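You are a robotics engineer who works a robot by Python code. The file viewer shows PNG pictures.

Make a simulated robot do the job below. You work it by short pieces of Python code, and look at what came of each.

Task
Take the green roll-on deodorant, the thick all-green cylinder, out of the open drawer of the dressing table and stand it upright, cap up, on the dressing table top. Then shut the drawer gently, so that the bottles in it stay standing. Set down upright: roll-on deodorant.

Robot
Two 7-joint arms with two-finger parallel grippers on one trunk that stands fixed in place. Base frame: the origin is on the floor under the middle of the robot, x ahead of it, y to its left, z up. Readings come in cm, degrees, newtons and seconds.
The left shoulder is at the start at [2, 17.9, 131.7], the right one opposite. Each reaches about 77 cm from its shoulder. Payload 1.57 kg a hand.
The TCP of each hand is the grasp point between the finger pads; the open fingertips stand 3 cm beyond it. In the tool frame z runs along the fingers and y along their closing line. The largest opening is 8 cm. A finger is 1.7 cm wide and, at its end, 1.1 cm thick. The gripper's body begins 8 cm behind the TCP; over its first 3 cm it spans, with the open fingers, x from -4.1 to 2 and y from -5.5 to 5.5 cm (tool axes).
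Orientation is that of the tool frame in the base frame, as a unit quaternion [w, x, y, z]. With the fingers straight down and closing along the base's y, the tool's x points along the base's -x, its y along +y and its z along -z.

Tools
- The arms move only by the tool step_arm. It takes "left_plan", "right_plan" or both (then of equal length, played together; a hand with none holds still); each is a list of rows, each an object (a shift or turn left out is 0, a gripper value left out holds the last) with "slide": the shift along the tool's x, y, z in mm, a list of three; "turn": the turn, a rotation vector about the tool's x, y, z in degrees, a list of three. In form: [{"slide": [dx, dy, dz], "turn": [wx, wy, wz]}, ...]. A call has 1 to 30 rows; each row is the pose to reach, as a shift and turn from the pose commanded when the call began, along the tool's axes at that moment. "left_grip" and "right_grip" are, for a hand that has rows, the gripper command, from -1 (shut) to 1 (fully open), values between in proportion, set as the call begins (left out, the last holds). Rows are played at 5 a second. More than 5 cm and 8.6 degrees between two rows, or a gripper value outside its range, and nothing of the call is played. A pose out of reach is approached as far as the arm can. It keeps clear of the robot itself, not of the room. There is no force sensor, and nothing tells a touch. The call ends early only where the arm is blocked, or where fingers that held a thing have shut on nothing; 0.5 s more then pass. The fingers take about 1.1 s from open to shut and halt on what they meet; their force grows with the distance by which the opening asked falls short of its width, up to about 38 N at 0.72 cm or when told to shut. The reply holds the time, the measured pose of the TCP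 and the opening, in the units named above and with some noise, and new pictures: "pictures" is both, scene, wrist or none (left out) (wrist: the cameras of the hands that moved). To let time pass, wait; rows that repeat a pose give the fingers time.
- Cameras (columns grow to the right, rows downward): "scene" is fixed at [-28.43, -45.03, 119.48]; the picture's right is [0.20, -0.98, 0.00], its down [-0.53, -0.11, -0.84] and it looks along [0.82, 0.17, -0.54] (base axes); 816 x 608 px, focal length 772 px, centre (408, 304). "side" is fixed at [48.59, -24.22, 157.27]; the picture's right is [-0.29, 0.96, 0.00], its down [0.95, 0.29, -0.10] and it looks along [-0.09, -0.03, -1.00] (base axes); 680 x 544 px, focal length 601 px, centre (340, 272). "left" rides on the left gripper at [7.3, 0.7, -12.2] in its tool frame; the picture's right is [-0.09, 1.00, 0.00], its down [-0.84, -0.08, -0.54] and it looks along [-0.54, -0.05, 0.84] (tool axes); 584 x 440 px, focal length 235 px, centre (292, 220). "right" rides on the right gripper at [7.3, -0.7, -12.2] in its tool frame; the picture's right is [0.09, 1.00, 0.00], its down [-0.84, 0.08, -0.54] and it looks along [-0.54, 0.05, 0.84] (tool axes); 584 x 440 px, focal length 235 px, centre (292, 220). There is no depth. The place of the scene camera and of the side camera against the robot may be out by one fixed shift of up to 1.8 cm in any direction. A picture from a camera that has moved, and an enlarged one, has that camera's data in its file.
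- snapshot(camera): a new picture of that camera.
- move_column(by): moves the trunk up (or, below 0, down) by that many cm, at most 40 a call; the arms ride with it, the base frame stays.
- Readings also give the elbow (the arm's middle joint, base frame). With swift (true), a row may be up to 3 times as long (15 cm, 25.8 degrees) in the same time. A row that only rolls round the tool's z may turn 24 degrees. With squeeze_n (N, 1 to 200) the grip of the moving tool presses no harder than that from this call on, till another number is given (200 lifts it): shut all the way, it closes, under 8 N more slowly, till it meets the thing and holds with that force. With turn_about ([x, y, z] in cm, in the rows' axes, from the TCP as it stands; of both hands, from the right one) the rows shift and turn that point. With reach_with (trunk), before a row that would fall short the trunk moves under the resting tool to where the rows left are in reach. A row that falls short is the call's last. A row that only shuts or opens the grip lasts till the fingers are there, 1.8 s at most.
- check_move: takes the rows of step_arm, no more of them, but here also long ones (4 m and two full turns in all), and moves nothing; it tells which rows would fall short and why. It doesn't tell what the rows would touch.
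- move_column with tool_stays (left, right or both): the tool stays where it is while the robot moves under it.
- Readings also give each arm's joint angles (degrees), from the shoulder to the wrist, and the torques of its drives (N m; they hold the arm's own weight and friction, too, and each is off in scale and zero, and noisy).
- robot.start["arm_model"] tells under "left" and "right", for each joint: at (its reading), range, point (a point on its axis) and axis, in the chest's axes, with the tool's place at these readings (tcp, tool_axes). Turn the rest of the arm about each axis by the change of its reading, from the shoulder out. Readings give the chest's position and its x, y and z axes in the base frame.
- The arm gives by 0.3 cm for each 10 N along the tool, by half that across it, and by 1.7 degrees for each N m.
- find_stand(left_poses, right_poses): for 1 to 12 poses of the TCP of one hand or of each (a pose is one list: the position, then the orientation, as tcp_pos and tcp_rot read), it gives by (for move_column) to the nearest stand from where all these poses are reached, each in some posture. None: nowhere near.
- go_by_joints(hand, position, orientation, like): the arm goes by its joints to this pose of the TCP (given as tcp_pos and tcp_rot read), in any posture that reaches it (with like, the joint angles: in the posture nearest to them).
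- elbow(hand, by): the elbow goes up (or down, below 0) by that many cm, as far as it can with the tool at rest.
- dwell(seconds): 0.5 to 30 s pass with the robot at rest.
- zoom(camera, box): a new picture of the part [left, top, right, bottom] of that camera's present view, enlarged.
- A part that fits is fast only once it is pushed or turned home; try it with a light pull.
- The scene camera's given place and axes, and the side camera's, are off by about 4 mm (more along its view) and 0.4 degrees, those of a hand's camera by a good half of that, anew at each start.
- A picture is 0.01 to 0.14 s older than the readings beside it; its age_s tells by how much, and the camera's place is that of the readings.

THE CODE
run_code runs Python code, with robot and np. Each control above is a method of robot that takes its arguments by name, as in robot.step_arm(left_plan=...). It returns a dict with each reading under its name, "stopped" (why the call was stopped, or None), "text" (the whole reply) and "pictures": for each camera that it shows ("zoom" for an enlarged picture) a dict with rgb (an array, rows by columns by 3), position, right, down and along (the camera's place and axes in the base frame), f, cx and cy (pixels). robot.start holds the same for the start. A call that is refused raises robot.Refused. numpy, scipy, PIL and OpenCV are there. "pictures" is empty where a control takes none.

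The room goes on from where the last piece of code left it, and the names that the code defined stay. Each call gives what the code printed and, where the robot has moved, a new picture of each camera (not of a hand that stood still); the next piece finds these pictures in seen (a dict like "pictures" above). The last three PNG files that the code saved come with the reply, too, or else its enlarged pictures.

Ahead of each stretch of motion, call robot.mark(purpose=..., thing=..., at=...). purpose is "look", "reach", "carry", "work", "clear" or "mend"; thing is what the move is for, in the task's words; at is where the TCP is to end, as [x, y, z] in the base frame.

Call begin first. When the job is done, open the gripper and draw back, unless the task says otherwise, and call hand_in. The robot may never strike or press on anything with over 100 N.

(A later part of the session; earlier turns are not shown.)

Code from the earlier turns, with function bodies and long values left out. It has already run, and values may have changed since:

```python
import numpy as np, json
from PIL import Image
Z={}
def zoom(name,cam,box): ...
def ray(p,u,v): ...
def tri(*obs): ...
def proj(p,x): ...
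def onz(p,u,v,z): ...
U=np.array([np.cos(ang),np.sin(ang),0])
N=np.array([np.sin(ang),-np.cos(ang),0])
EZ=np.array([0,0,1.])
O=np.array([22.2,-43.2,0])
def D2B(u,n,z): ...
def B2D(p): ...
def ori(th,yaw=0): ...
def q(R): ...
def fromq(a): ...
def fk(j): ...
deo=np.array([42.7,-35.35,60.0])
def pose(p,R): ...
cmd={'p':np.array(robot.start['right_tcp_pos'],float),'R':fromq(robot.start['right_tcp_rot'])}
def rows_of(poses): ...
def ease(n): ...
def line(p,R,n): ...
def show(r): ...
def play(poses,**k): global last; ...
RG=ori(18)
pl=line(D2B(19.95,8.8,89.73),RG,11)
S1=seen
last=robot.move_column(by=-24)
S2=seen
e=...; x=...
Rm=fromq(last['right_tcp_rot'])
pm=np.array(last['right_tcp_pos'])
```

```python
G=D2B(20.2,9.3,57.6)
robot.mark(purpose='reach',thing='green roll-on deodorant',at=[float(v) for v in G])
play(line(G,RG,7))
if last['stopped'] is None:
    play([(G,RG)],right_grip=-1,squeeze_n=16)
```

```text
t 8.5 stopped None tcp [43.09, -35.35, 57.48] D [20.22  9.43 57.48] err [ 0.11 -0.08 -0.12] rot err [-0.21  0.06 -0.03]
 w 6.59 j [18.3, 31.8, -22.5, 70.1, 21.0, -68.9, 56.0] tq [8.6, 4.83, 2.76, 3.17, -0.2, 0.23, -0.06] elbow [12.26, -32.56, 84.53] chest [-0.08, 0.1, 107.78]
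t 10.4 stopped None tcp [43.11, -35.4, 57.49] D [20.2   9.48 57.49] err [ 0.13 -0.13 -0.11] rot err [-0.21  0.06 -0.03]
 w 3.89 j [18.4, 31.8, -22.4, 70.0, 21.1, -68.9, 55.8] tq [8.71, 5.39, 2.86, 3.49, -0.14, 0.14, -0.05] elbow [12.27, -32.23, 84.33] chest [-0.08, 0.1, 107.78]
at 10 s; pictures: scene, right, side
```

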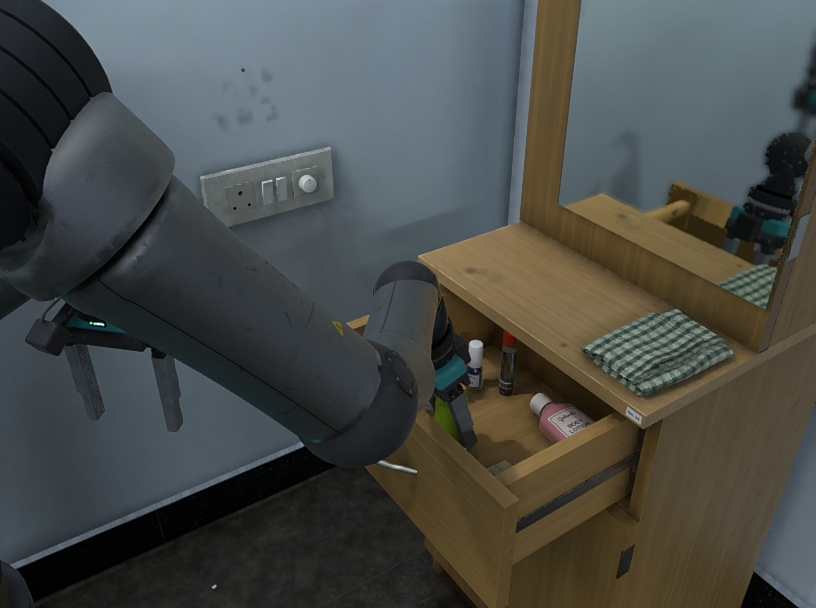

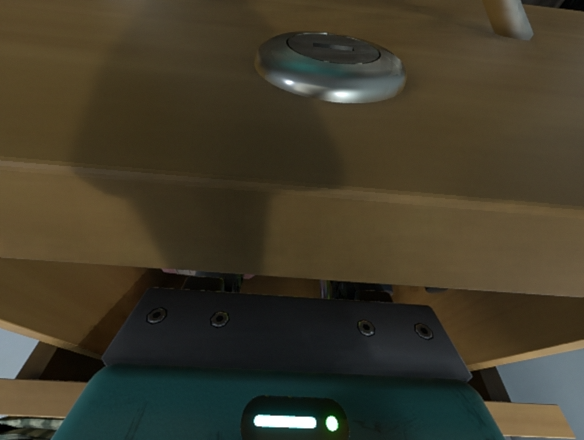

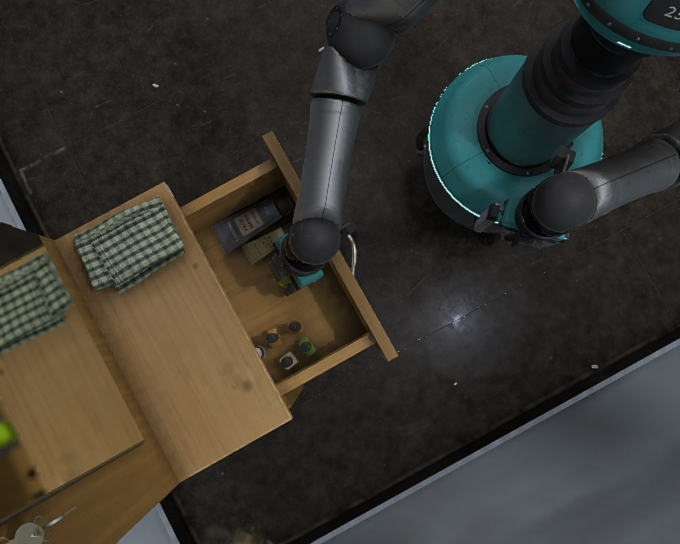

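```python
from scipy.interpolate import BSpline
def spline(ctrl,n,k=3):
    c=np.array(ctrl);m=len(c);k=min(k,m-1)
    kn=np.r_[[0]*k,np.linspace(0,1,m-k+1),[1]*k]
    t=np.linspace(0,1,800);P=BSpline(kn,c,k)(t)
    s=np.r_[0,np.cumsum(np.linalg.norm(np.diff(P,axis=0),axis=1))];s/=s[-1]
    e=ease(n)
    return np.array([np.interp(e,s,P[:,i]) for i in range(3)]).T,e
def sst(x): x=np.clip(x,0,1); return x*x*(3-2*x)
PL=D2B(19,24.5,77.0)
pts,e=spline([G,D2B(20.2,9.3,67),D2B(20.2,9.6,77.5),D2B(19.8,15.5,80),D2B(19.1,23.5,79.3),PL],19)
pl=[(p,ori(18,13*sst((t-0.35)/0.6))) for p,t in zip(pts,e)]
print(np.array([B2D(p) for p in pts]))
c=robot.check_move(right_plan=rows_of(pl+[(PL-3.5*EZ,pl[-1][1])]));print(c['text'])
if 'every row is in reach' in c['text']:
    robot.mark(purpose='carry',thing='green roll-on deodorant',at=[float(v) for v in D2B(19,24.5,74.5)])
    play(pl)
    zoom('p1','scene',[470,170,670,320])
    zoom('p2','right',[200,90,380,260])
    zoom('p3','side',[130,230,280,350])
```

```text
[[20.2   9.3  57.84]
 [20.2   9.3  58.53]
 [20.2   9.3  59.68]
 [20.2   9.31 61.23]
 [20.2   9.33 63.16]
 [20.2   9.37 65.41]
 [20.19  9.46 67.91]
 [20.18  9.64 70.6 ]
 [20.16 10.01 73.38]
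 [20.11 10.83 76.09]
 [19.99 12.57 78.25]
 [19.81 15.05 79.22]
 [19.61 17.54 79.46]
 [19.42 19.77 79.39]
 [19.26 21.66 79.05]
 [19.13 23.09 78.47]
 [19.05 23.99 77.78]
 [19.01 24.4  77.21]
 [19.   24.5  77.  ]]
every row is in reach
t 14.7 stopped None tcp [53.06, -46.79, 76.88] D [19.03 24.56 76.88] err [ 0.06 -0.02 -0.12] rot err [ 0.02 -0.05  0.04]
 w 3.89 j [51.5, 39.9, -21.0, 49.2, 35.2, -80.6, 19.1] tq [12.42, 5.25, 2.77, 3.31, -0.11, 0.36, -0.03] elbow [21.72, -35.7, 95.55] chest [0.07, -0.05, 107.6]
at 15 s; pictures: scene, right, side, 035_zoom.png, 036_zoom.png, 037_zoom.png
```

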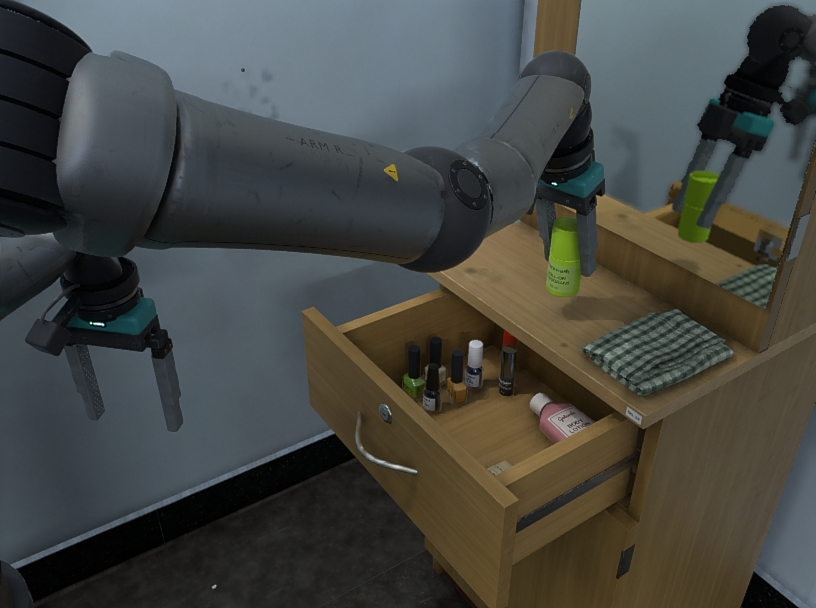

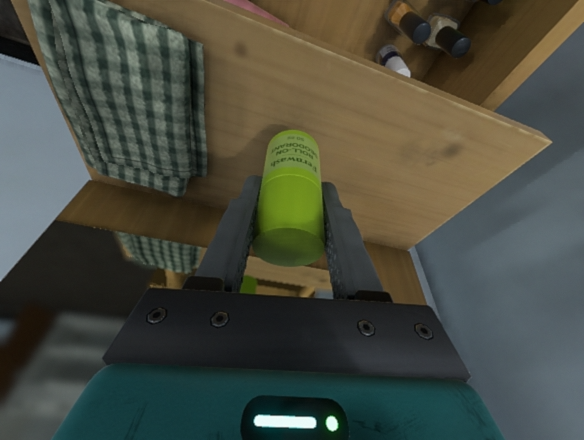

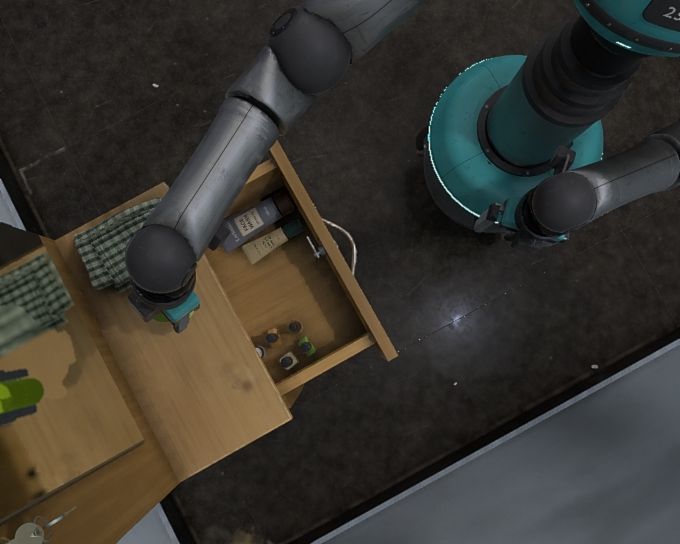

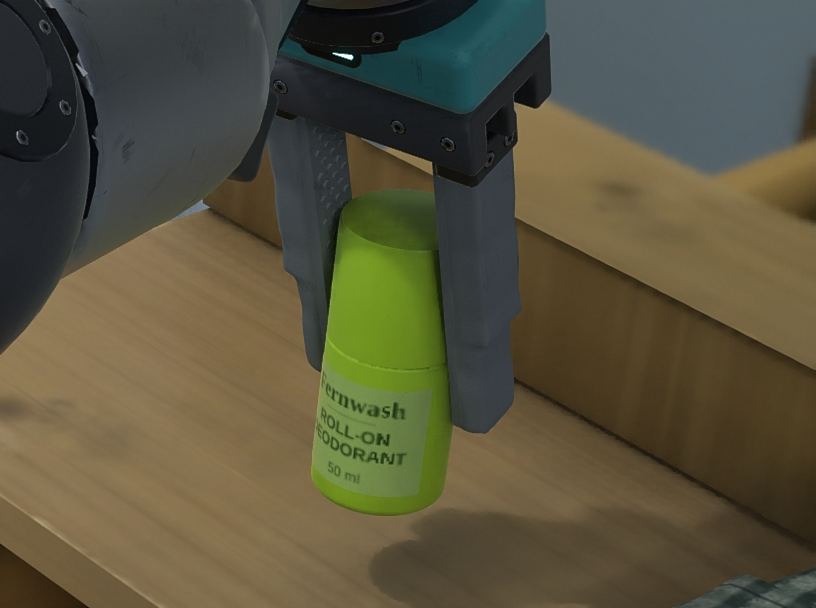

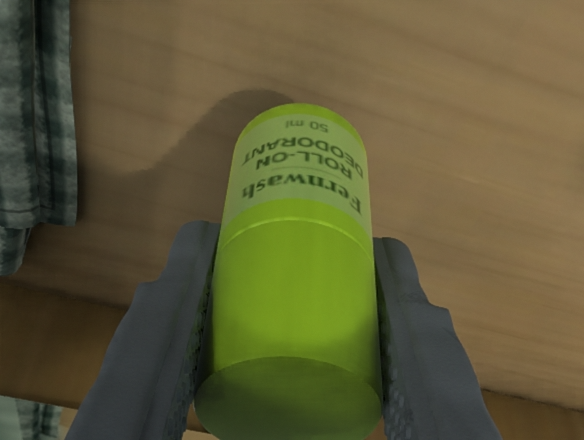

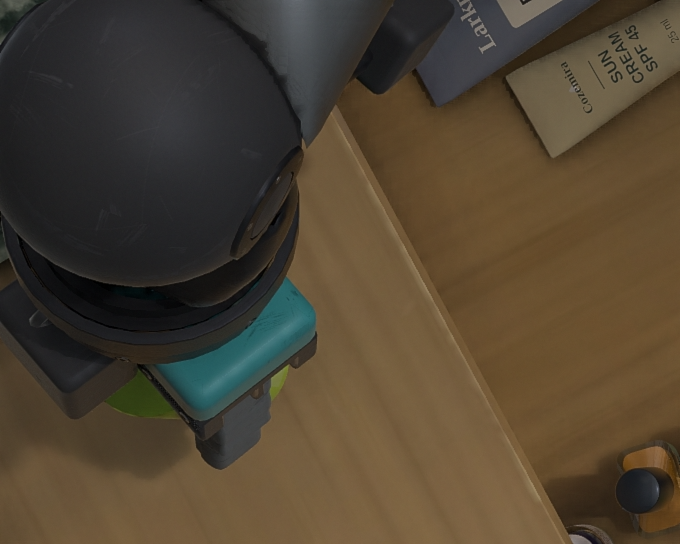

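```python
import cv2
from scipy.optimize import least_squares
S3=seen
x,e=tri((S3['right'],551,142),(S2['right'],505,313),(Z['r3'],568,324));print('table far',x,B2D(x),e)
x,e=tri((S3['right'],241,49),(Z['r3'],209,313));print('knot',x,B2D(x),e, 'scene res',proj(Z['sc2'],x)-[320,343])
x,e=tri((S3['right'],454,149),(Z['r3'],456,352));print('knot2',x,B2D(x),e,'scene res',proj(Z['sc2'],x)-[138,198])
print('corner res',proj(Z['sc2'],[35.53,-56.53,67.3])-[482,484],'cap res',proj(Z['sc2'],[43.15,-35.47,59.68])-[101.5,450],Z['sc2']['f'])
pm=np.array(last['right_tcp_pos']);Rm=fromq(last['right_tcp_rot'])
def circ(c,r,ax=EZ):
    a=np.cross(ax,[1,0,0]);a/=np.linalg.norm(a);b=np.cross(ax,a)
    return [c+r*(np.cos(t)*a+np.sin(t)*b) for t in np.linspace(0,2*np.pi,120)]
for k in ['p1','p2']:
    im=Z[k]['rgb'].copy()
    for dz,r,col in [(2.2,1.95,(255,0,0)),(-2,2.1,(0,0,255)),(-7,2.2,(255,0,255))]:
        P=np.array([proj(Z[k],p) for p in circ(pm+dz*EZ,r)]);cv2.polylines(im,[P.round().astype(np.int32)],True,col,1)
    for s in(-1,1):
        for dx in(-.85,.85):
            for dy in (1.95,3.05):
                cv2.circle(im,tuple(int(v) for v in proj(Z[k],pm+Rm.apply([dx,s*dy,3]))),2,(255,255,0),-1)
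    Image.fromarray(im).save(k+'_ov.png')
```

```text
table far [ 63.63 -27.24  67.47] [40.39 18.43 67.47] [0.1, 0.08, 0.16]
knot [ 46.08 -47.21  68.43] [13.84 19.87 68.43] [0.02, 0.02] scene res [-13.13 -14.54]
knot2 [ 60.39 -34.83  68.13] [32.7  21.43 68.13] [0.11, 0.11] scene res [-7.72 -6.15]
corner res [-4.88 -3.09] cap res [-5.14  0.12] 1514.7
at 15 s; pictures: p1_ov.png, p2_ov.png
```

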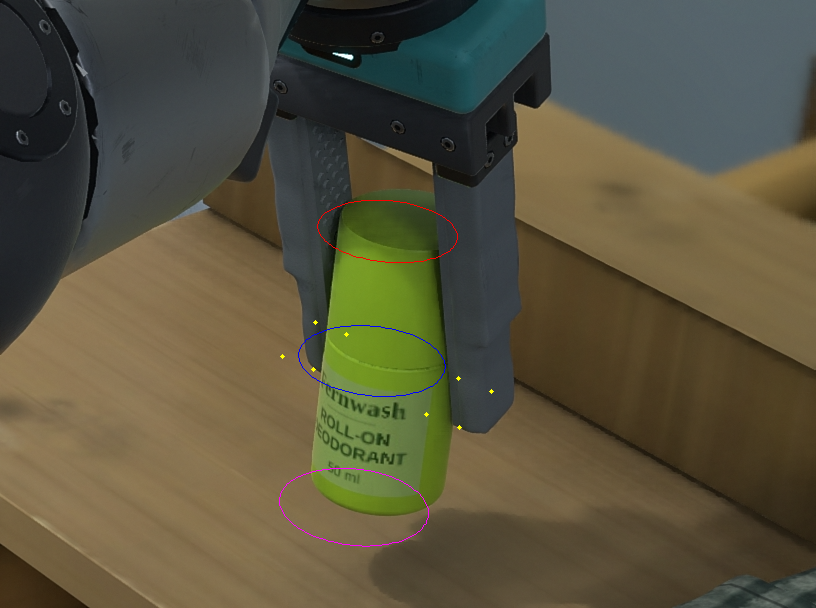

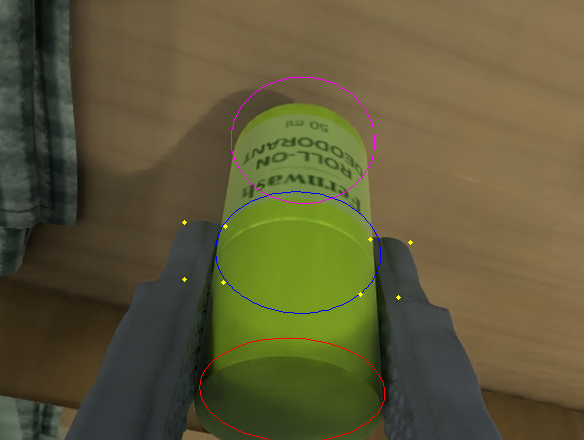

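```python
A=dict(Z['p1']);A['cx']+=11;A['cy']+=4
B=dict(Z['p2']);B['cx']-=8;B['cy']-=3
obs={'top':[(A,[(341,215),(350,200),(390,189),(430,192),(360,238),(400,249),(438,250)]),(B,[(194,405),(215,372),(290,356),(350,370),(380,398),(215,438)])],
'bot':[(A,[(313,482),(322,495),(350,510),(385,516),(420,511),(440,498)]),(B,[(300,102),(265,111),(240,135),(335,112),(360,137)])]}
def res(v):
    t,b=v[:3],v[3:6];ax=(t-b)/np.linalg.norm(t-b);out=[]
    for nm,c,r in(('top',t,v[6]),('bot',b,v[7])):
        for cam,pp in obs[nm]:
            for u_,v_ in pp:
                o,d=ray(cam,u_,v_);X=o+d*((c-o)@ax)/(d@ax);out.append(np.linalg.norm(X-c)-r)
    return out
s=least_squares(res,np.r_[pm+2.2*EZ,pm-6.3*EZ,1.95,1.95])
print('top',B2D(s.x[:3]),'bot',B2D(s.x[3:6]),s.x[6:],np.abs(s.fun).max(),'tcp',B2D(pm))
# table height in the same corrected scene camera, with hand rays
A2=dict(Z['sc2']);A2['cx']+=11*A2['f']/A['f'];A2['cy']+=4*A2['f']/A['f']
print(tri((A2,320,343),(S3['right'],241,49)),tri((A2,482,484),(Z['r3'],14,274)),tri((A2,36,169),(S3['right'],551,142)),tri((A2,236,100),(S3['right'],410,248)))
```

```text
top [19.13 24.85 79.42] bot [19.16 24.95 70.88] [1.93 2.17] 0.26380769345836774 tcp [19.03 24.56 76.88]
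(array([ 46.27, -47.64,  67.41]), [0.13, 0.13]) (array([ 35.59, -56.56,  67.21]), [0.04, 0.04]) (array([ 63.3 , -27.37,  67.68]), [0.03, 0.03]) (array([ 70.56, -40.33,  70.87]), [0.25, 0.25])
at 15 s; pictures: none, as the robot has not moved
```

```python
PD=D2B(19,24.5,73.55)
robot.mark(purpose='carry',thing='green roll-on deodorant',at=[float(v) for v in PD])
play(line(PD,cmd['R'],7))
zoom('q1','scene',[470,190,670,340])
zoom('q2','right',[200,90,380,260])
```

```text
t 16.3 stopped None tcp [53.17, -46.72, 73.6] D [19.15 24.59 73.6 ] err [0.17 0.05 0.05] rot err [-0.09 -0.02  0.02]
 w 3.89 j [50.6, 37.8, -21.2, 43.7, 34.5, -74.8, 17.7] tq [12.74, 4.77, 2.02, 3.34, -0.04, 0.33, -0.08] elbow [21.76, -34.85, 94.91] chest [0.07, -0.05, 107.61]
at 16 s; pictures: scene, right, side, 040_zoom.png, 041_zoom.png
```

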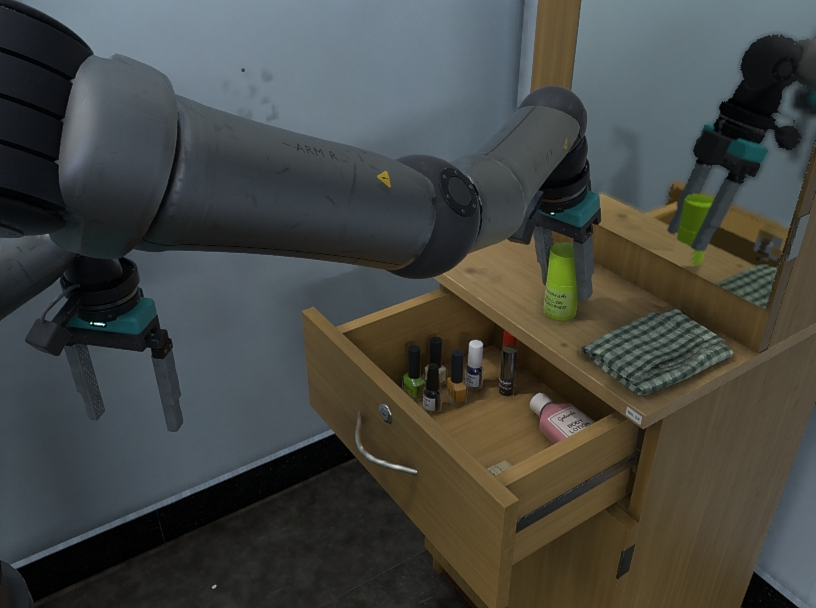

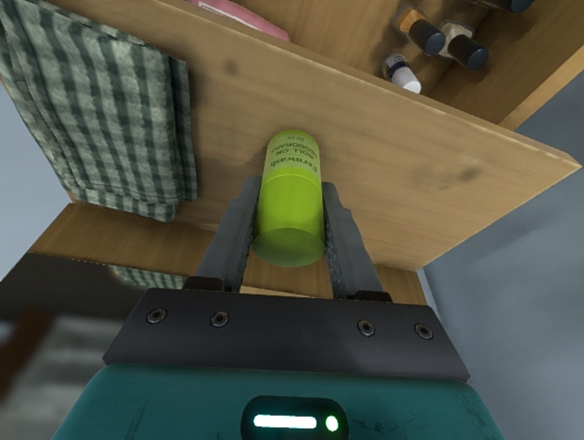

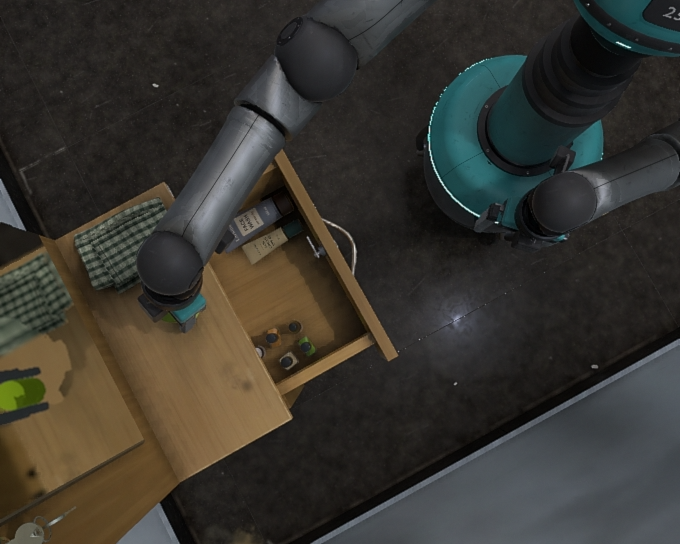

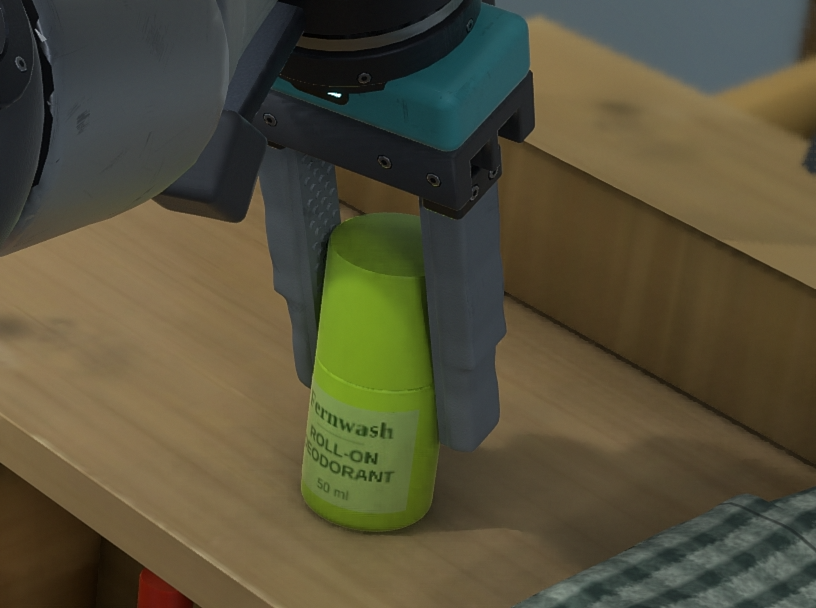

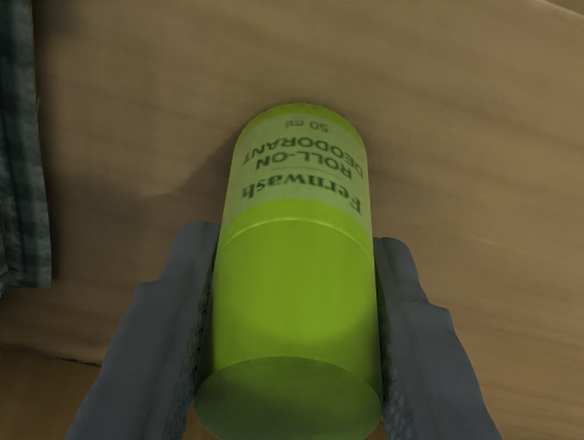

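```python
def onu(p,u_,v_,uu):
    o,d=ray(p,u_,v_);return o+d*(uu-(o-O)@U)/(d@U)
for nm,px in {'front outer':(177,371),'front inner':(216,347),'door outer':(531,435),'door inner':(564,415),'carcass top':(633,112),'top corner':(585,107)}.items():
    print(nm,B2D(onu(Z['car'],*px,-0.51)))
BK=D2B(17.0,15.8,75.0)
robot.mark(purpose='clear',thing='green roll-on deodorant',at=[float(v) for v in BK])
play([(cmd['p'],cmd['R'])],right_grip=0.75)
if last['right_grip_width']>6:
    play(line(BK,cmd['R'],6))
```

```text
front outer [-0.51  0.42 65.24]
front inner [-0.51  2.04 65.36]
door outer [-0.51 20.11 49.59]
door inner [-0.51 22.03 49.53]
carcass top [-0.51 21.91 65.56]
top corner [-0.51 18.95 67.24]
t 17.1 stopped None tcp [53.18, -46.73, 73.45] D [19.15 24.6  73.45] err [ 0.18  0.04 -0.1 ] rot err [-0.09 -0.02  0.02]
 w 6.97 j [50.3, 37.8, -21.2, 44.0, 34.5, -74.8, 18.0] tq [12.47, 4.88, 2.59, 3.47, -0.01, 0.23, -0.04] elbow [21.93, -34.89, 94.78] chest [0.07, -0.05, 107.6]
t 18.8 stopped None tcp [45.49, -42.01, 74.79] D [17.15 15.81 74.79] err [ 0.11  0.1  -0.21] rot err [-0.11 -0.15 -0.11]
 w 6.97 j [25.8, 47.7, -13.4, 85.1, 39.2, -87.8, 35.8] tq [9.28, 7.02, 4.07, 3.03, 0.0, 0.11, -0.05] elbow [13.47, -39.18, 90.86] chest [0.07, -0.05, 107.6]
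at 19 s; pictures: scene, right, side
```

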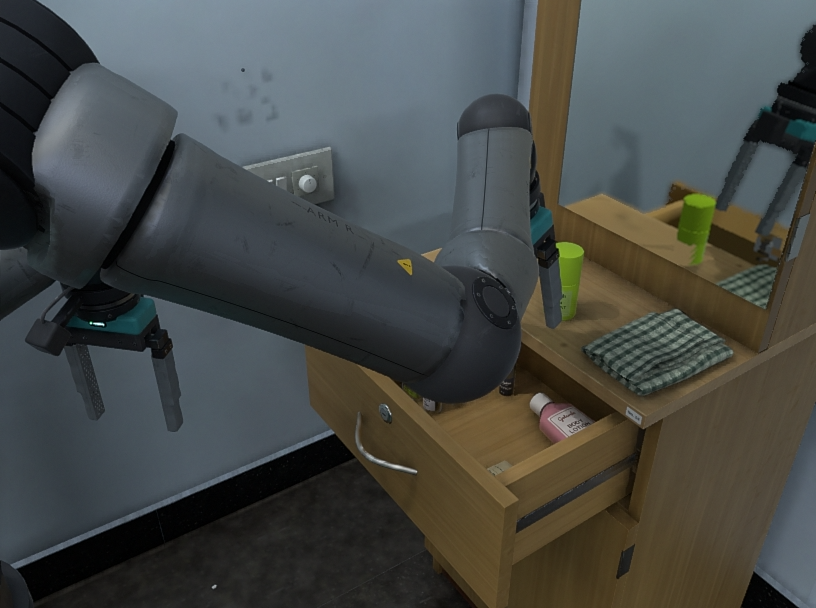

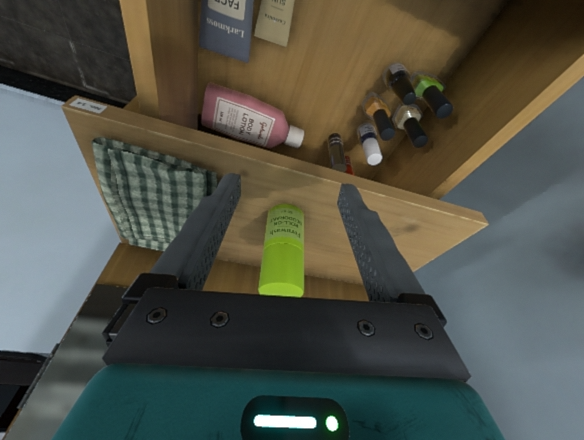

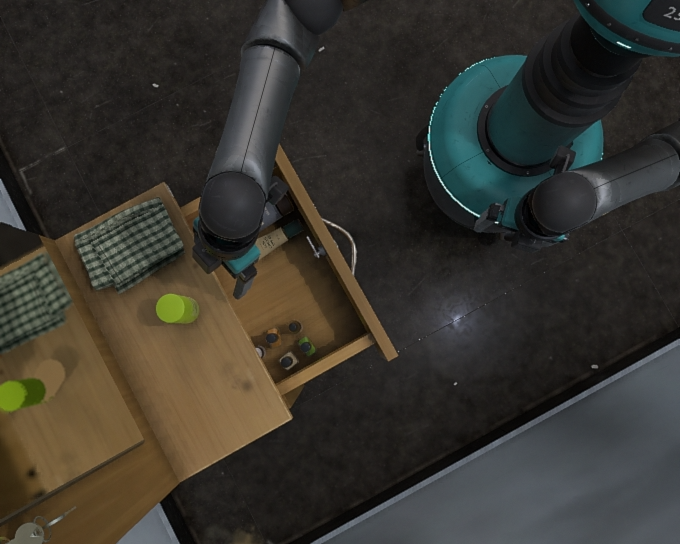

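```python
RP=ori(45,13)
PP=D2B(15.7,-4.4,62.7)
pts,e=spline([cmd['p'],D2B(16.5,7,75),D2B(15.9,-2,74.5),D2B(15.7,-5.8,70),D2B(15.7,-5.6,64.5),PP],15)
pl=[(p,ori(18+27*sst(t/0.9),13)) for p,t in zip(pts,e)]
for p,R in pl: print(B2D(p),B2D(p+R.apply([-.85,-1.1,3])),B2D(p+R.apply([.85,-1.1,3])),B2D(p+R.apply([8.3,-.7,-11.5])))
c=robot.check_move(right_plan=rows_of(pl+[(D2B(15.7,6,62.7),RP),(D2B(15.7,18,62.7),RP)]));print(c['text'])
```

```text
[16.98 15.47 75.  ] [16.3  17.41 72.41] [15.94 15.84 71.88] [13.72  4.47 83.37]
[16.93 14.5  75.  ] [16.25 16.45 72.41] [15.88 14.87 71.88] [13.66  3.48 83.33]
[16.84 12.93 74.99] [16.16 14.91 72.42] [15.8  13.34 71.88] [13.55  1.82 83.19]
[16.71 10.83 74.96] [16.06 12.88 72.45] [15.7  11.32 71.86] [13.38 -0.5  82.85]
[16.56  8.3  74.9 ] [15.93 10.45 72.48] [15.58  8.93 71.81] [13.15 -3.38 82.22]
[16.39  5.43 74.76] [15.79  7.74 72.47] [15.45  6.26 71.7 ] [12.87 -6.69 81.27]
[16.19  2.38 74.46] [15.64  4.86 72.34] [15.31  3.44 71.45] [ 12.57 -10.2   79.95]
[16.   -0.68 73.78] [15.48  1.96 71.85] [15.17  0.62 70.85] [ 12.28 -13.65  78.2 ]
[15.83 -3.36 72.33] [15.34 -0.6  70.58] [15.05 -1.87 69.49] [ 12.06 -16.61  75.79]
[15.74 -4.93 69.96] [15.27 -2.08 68.35] [14.99 -3.3  67.19] [ 11.93 -18.33  72.71]
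[15.71 -5.44 67.48] [15.25 -2.55 65.94] [14.98 -3.73 64.75] [ 11.88 -18.91  69.84]
[15.7  -5.36 65.38] [15.24 -2.46 63.86] [14.97 -3.64 62.66] [ 11.87 -18.85  67.64]
[15.7  -4.98 63.86] [15.24 -2.08 62.34] [14.97 -3.25 61.14] [ 11.87 -18.47  66.12]
[15.7  -4.57 62.98] [15.24 -1.67 61.46] [14.97 -2.84 60.26] [ 11.87 -18.06  65.24]
[15.7 -4.4 62.7] [15.24 -1.5  61.18] [14.97 -2.67 59.98] [ 11.87 -17.88  64.96]
every row is in reach
at 19 s; pictures: scene, side
```

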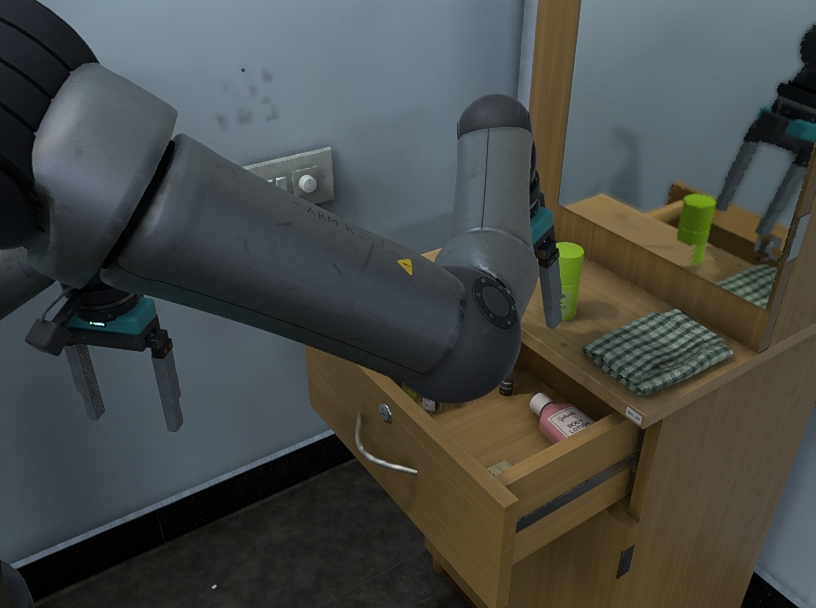

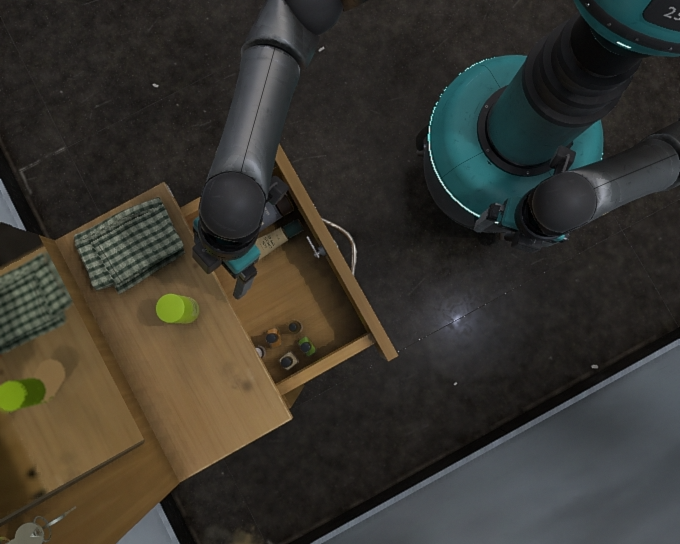

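```python
robot.mark(purpose='reach',thing='drawer',at=[float(v) for v in PP])
play(pl,right_grip=-1)
zoom('d1','left',[0,130,200,330])
zoom('d2','side',[240,170,410,306])
```

```text
t 22.4 stopped None tcp [30.04, -28.88, 62.61] D [15.72 -4.42 62.61] err [-0.    0.02 -0.09] rot err [0.   0.34 0.1 ]
 w 0.0 j [-21.5, 39.3, -24.5, 117.2, -22.2, -66.5, 81.0] tq [1.94, 4.26, 2.11, 3.77, -0.58, -0.03, -0.08] elbow [-4.39, -35.42, 85.09] chest [0.07, -0.05, 107.61]
at 22 s; pictures: scene, right, side, 049_zoom.png, 050_zoom.png
```

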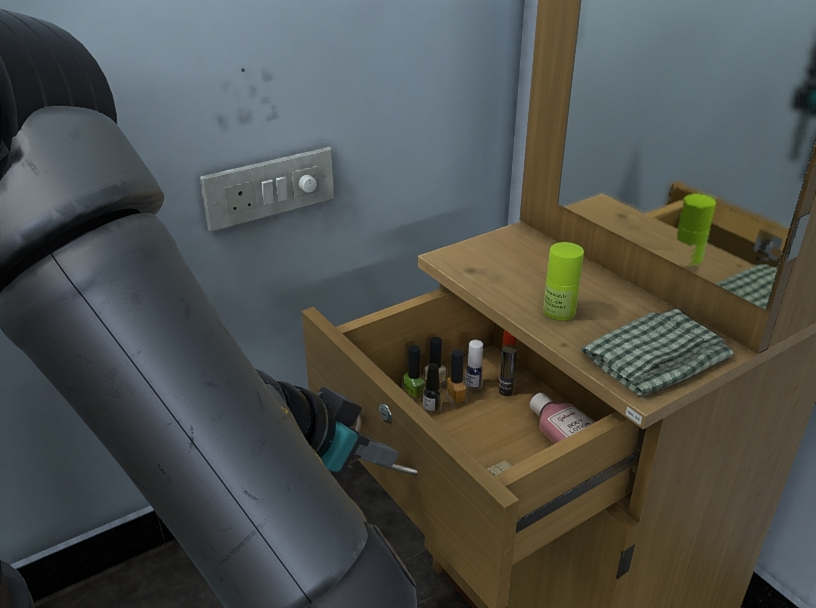

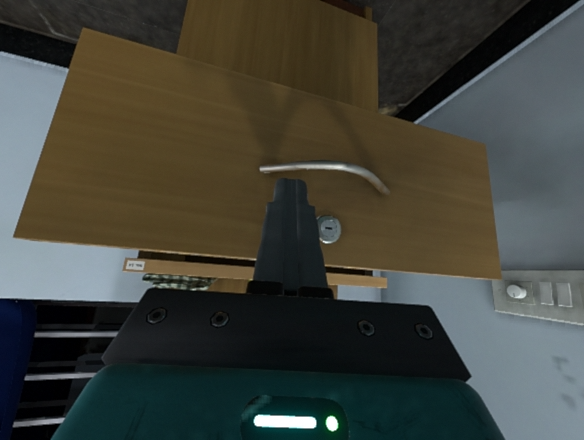

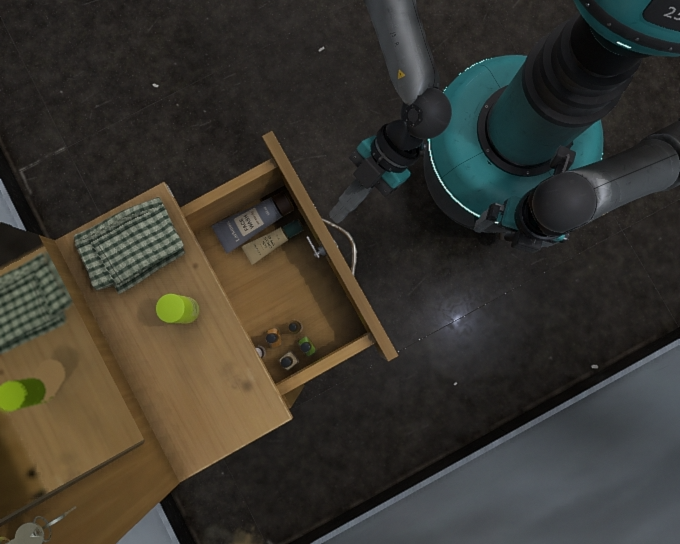

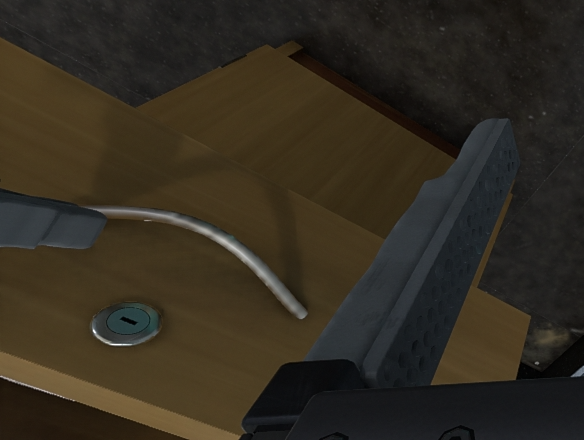

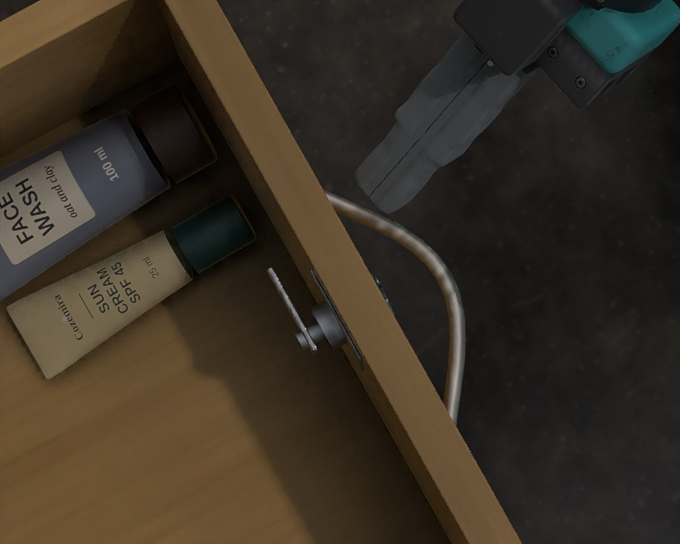

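```python
gap=B2D(onz(Z['d2'],323,190,65.6))[1]-B2D(onz(Z['d2'],356,176,61.5))[1];print('gap',gap)
v=np.interp(np.arange(30),[0,1,5,10,22,29],[1.2,1.9,2.0,4.8,4.8,0.8])
d=np.cumsum(v);d*=20.5/d[-1];print(np.diff(np.r_[0,d])*5)
pl=[(PP+N*x,RP) for x in d]
robot.mark(purpose='work',thing='drawer',at=[float(v) for v in PP+N*21.7])
if 1.0<gap<2.5:
    play(pl)
    zoom('e1','scene',[540,370,740,560])
    zoom('e2','side',[140,170,310,306])
```

```text
gap 1.7025124450999187
[1.18 1.86 1.89 1.91 1.94 1.96 2.51 3.06 3.61 4.16 4.71 4.71 4.71 4.71
 4.71 4.71 4.71 4.71 4.71 4.71 4.71 4.71 4.71 4.15 3.59 3.03 2.46 1.9
 1.34 0.78]
t 28.5 stopped None tcp [44.79, -42.98, 62.66] D [15.96 15.99 62.66] err [ 0.1   0.27 -0.04] rot err [0.1  0.31 0.14]
 w 0.0 j [6.3, 45.8, -23.5, 82.1, 5.4, -45.4, 63.8] tq [7.32, 9.4, 4.85, 1.67, -0.64, 0.1, -0.07] elbow [7.01, -37.86, 86.91] chest [0.06, -0.03, 107.57]
at 29 s; pictures: scene, right, side, 053_zoom.png, 054_zoom.png
```

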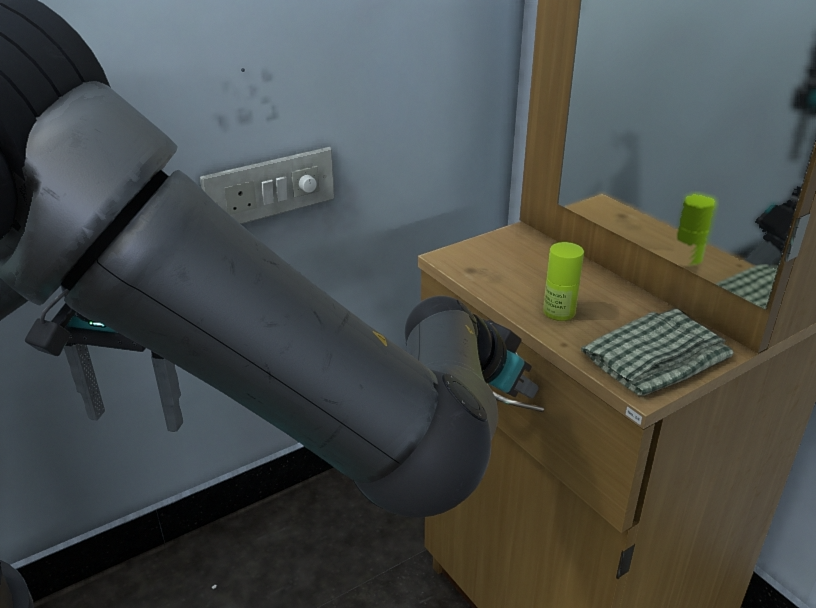

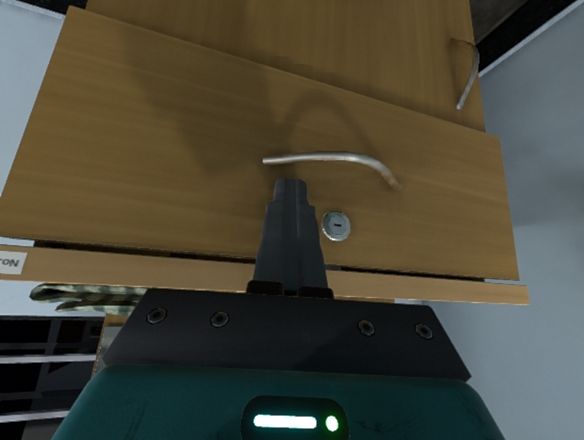

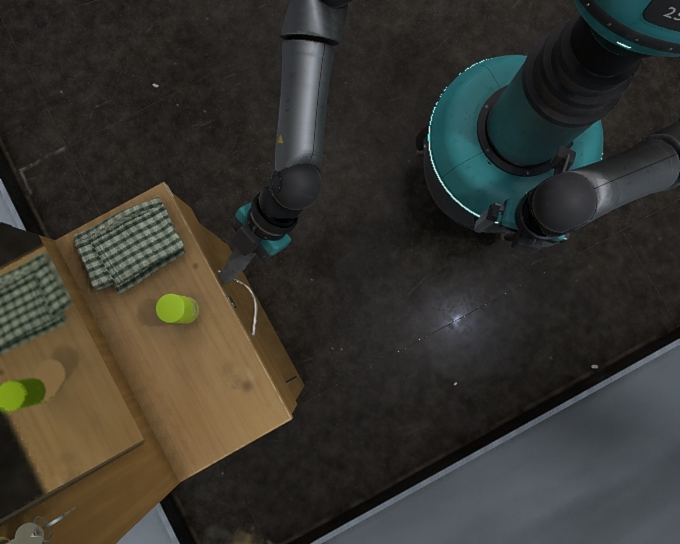

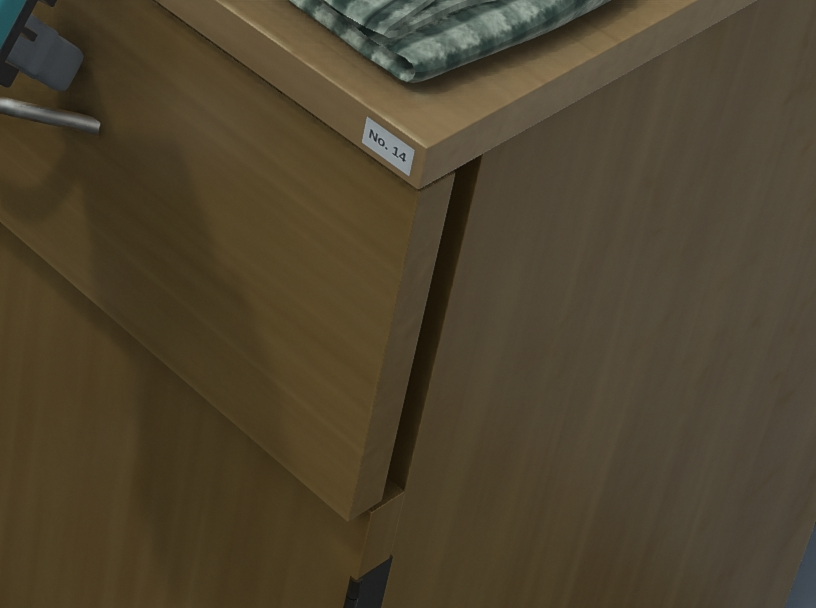

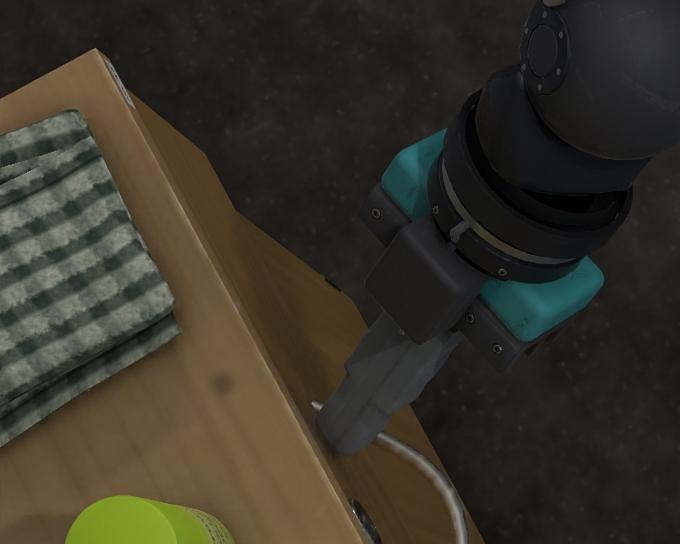

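```python
nn=lambda *px: B2D(onu(Z['e1'],*px,-0.51))[1]
g=[nn(482,156)-nn(455,173),nn(404,490)-nn(382,500),nn(370,512)-nn(349,521)];print(g)
PE=cmd['p']+N*(np.mean(g)+0.1)
robot.mark(purpose='work',thing='drawer',at=[float(v) for v in PE])
play(line(PE,RP,7))
zoom('e3','scene',[540,370,740,560])
```

```text
[np.float64(1.2834482708332082), np.float64(1.2108118797027956), np.float64(1.1396294859028906)]
t 30.0 stopped None tcp [45.67, -43.88, 62.59] D [15.94 17.24 62.59] err [ 0.05  0.28 -0.11] rot err [0.1  0.31 0.14]
 w 0.0 j [8.8, 45.5, -24.1, 78.5, 7.1, -43.8, 61.8] tq [7.42, 10.02, 5.28, 2.09, -0.81, 0.05, 0.0] elbow [7.84, -38.09, 87.05] chest [0.05, -0.02, 107.57]
at 30 s; pictures: scene, right, side, 057_zoom.png
```

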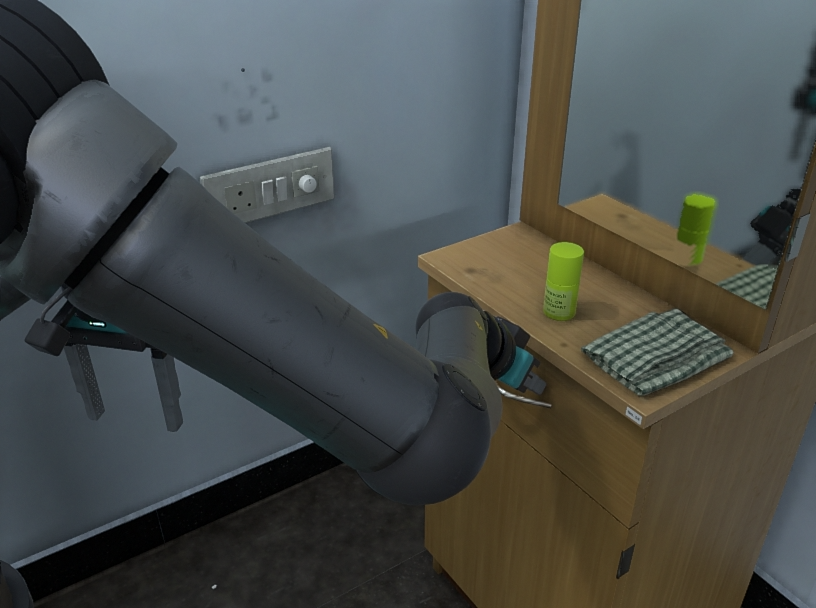

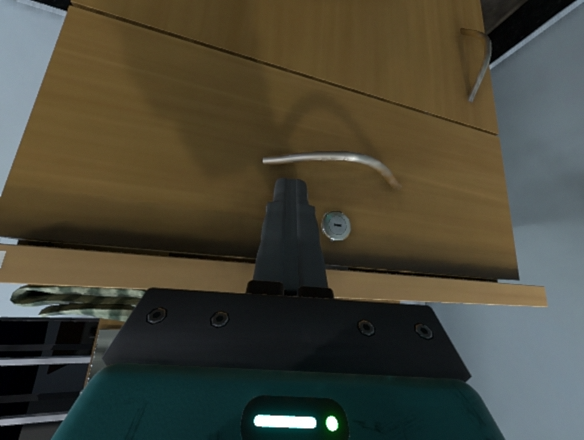

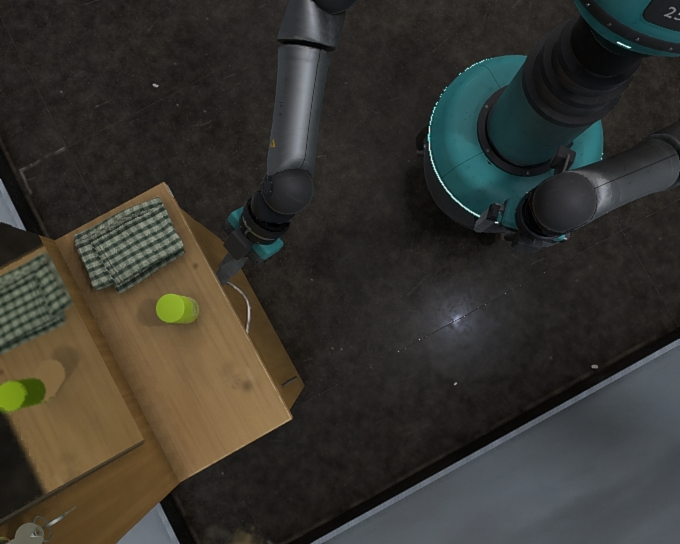

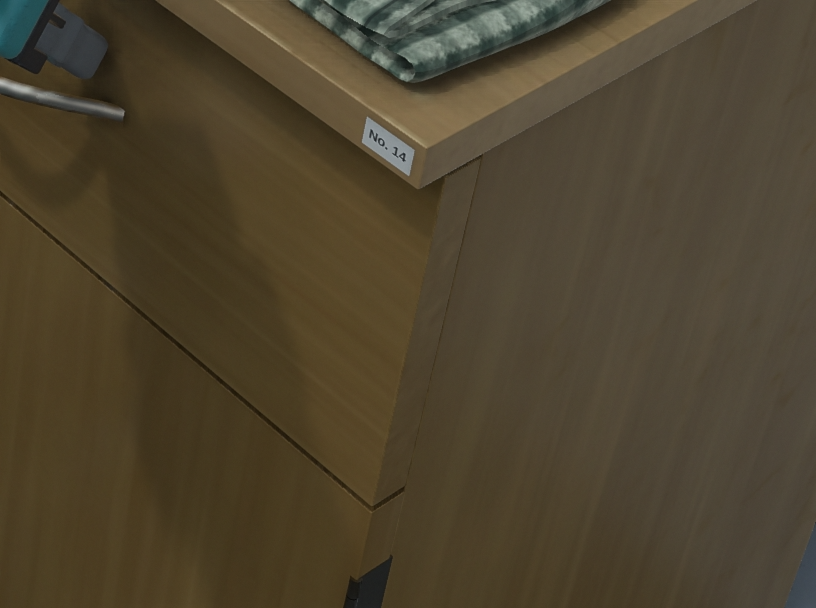

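```python
p0=cmd['p'].copy();END=p0-12*N-1.5*U+4*EZ
robot.mark(purpose='clear',thing='drawer',at=[float(v) for v in END])
play([(p0+(END-p0)*t,RP) for t in [0.1,0.28,0.49,0.69,0.85,0.96,1.0]],right_grip=1)
zoom('f1','scene',[400,210,760,560])
zoom('f2','side',[60,170,330,490])
```

```text
t 31.7 stopped None tcp [35.98, -36.71, 66.72] D [14.28  5.3  66.72] err [-0.02  0.13  0.02] rot err [-0.32  0.16  0.11]
 w 8.01 j [-14.8, 51.6, -17.7, 113.4, -3.4, -61.7, 76.5] tq [3.85, 7.04, 3.91, 2.9, -0.53, 0.18, 0.01] elbow [-0.31, -39.94, 88.83] chest [0.06, -0.05, 107.65]
at 32 s; pictures: scene, right, side, 060_zoom.png, 061_zoom.png
```

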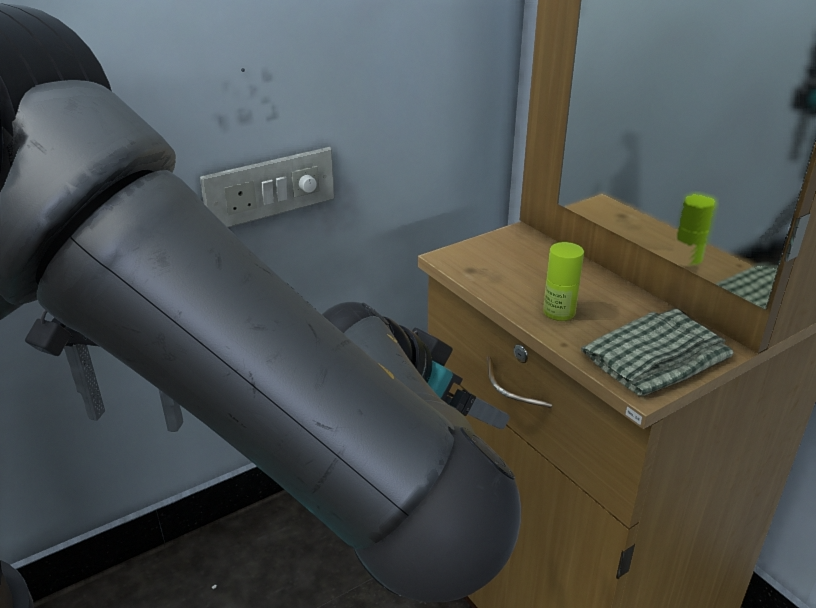

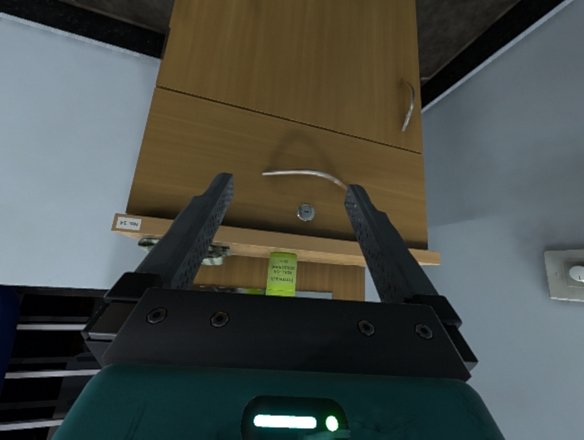

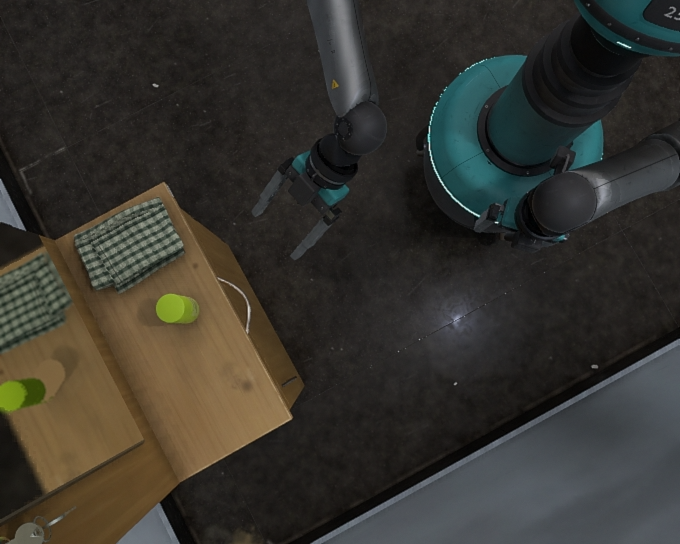

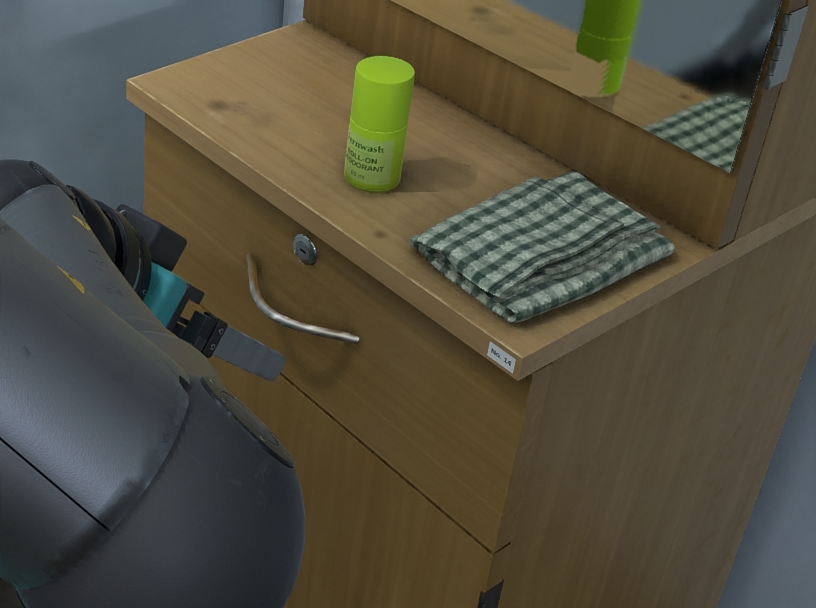

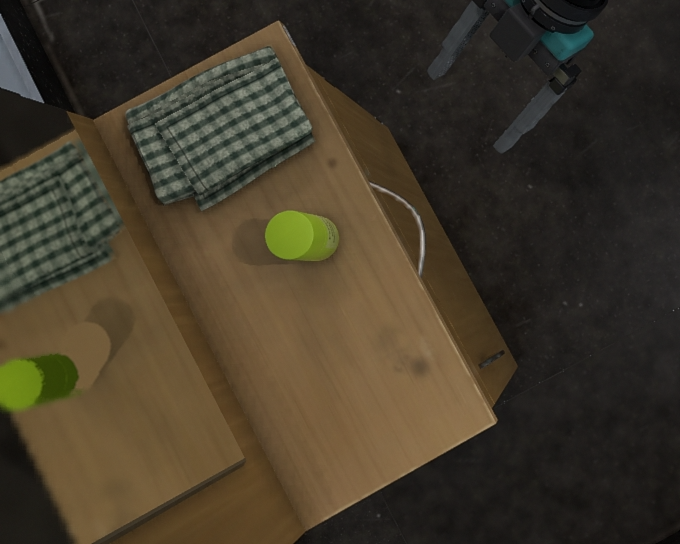

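Request:
hand_in()

```text
Handed in.
```

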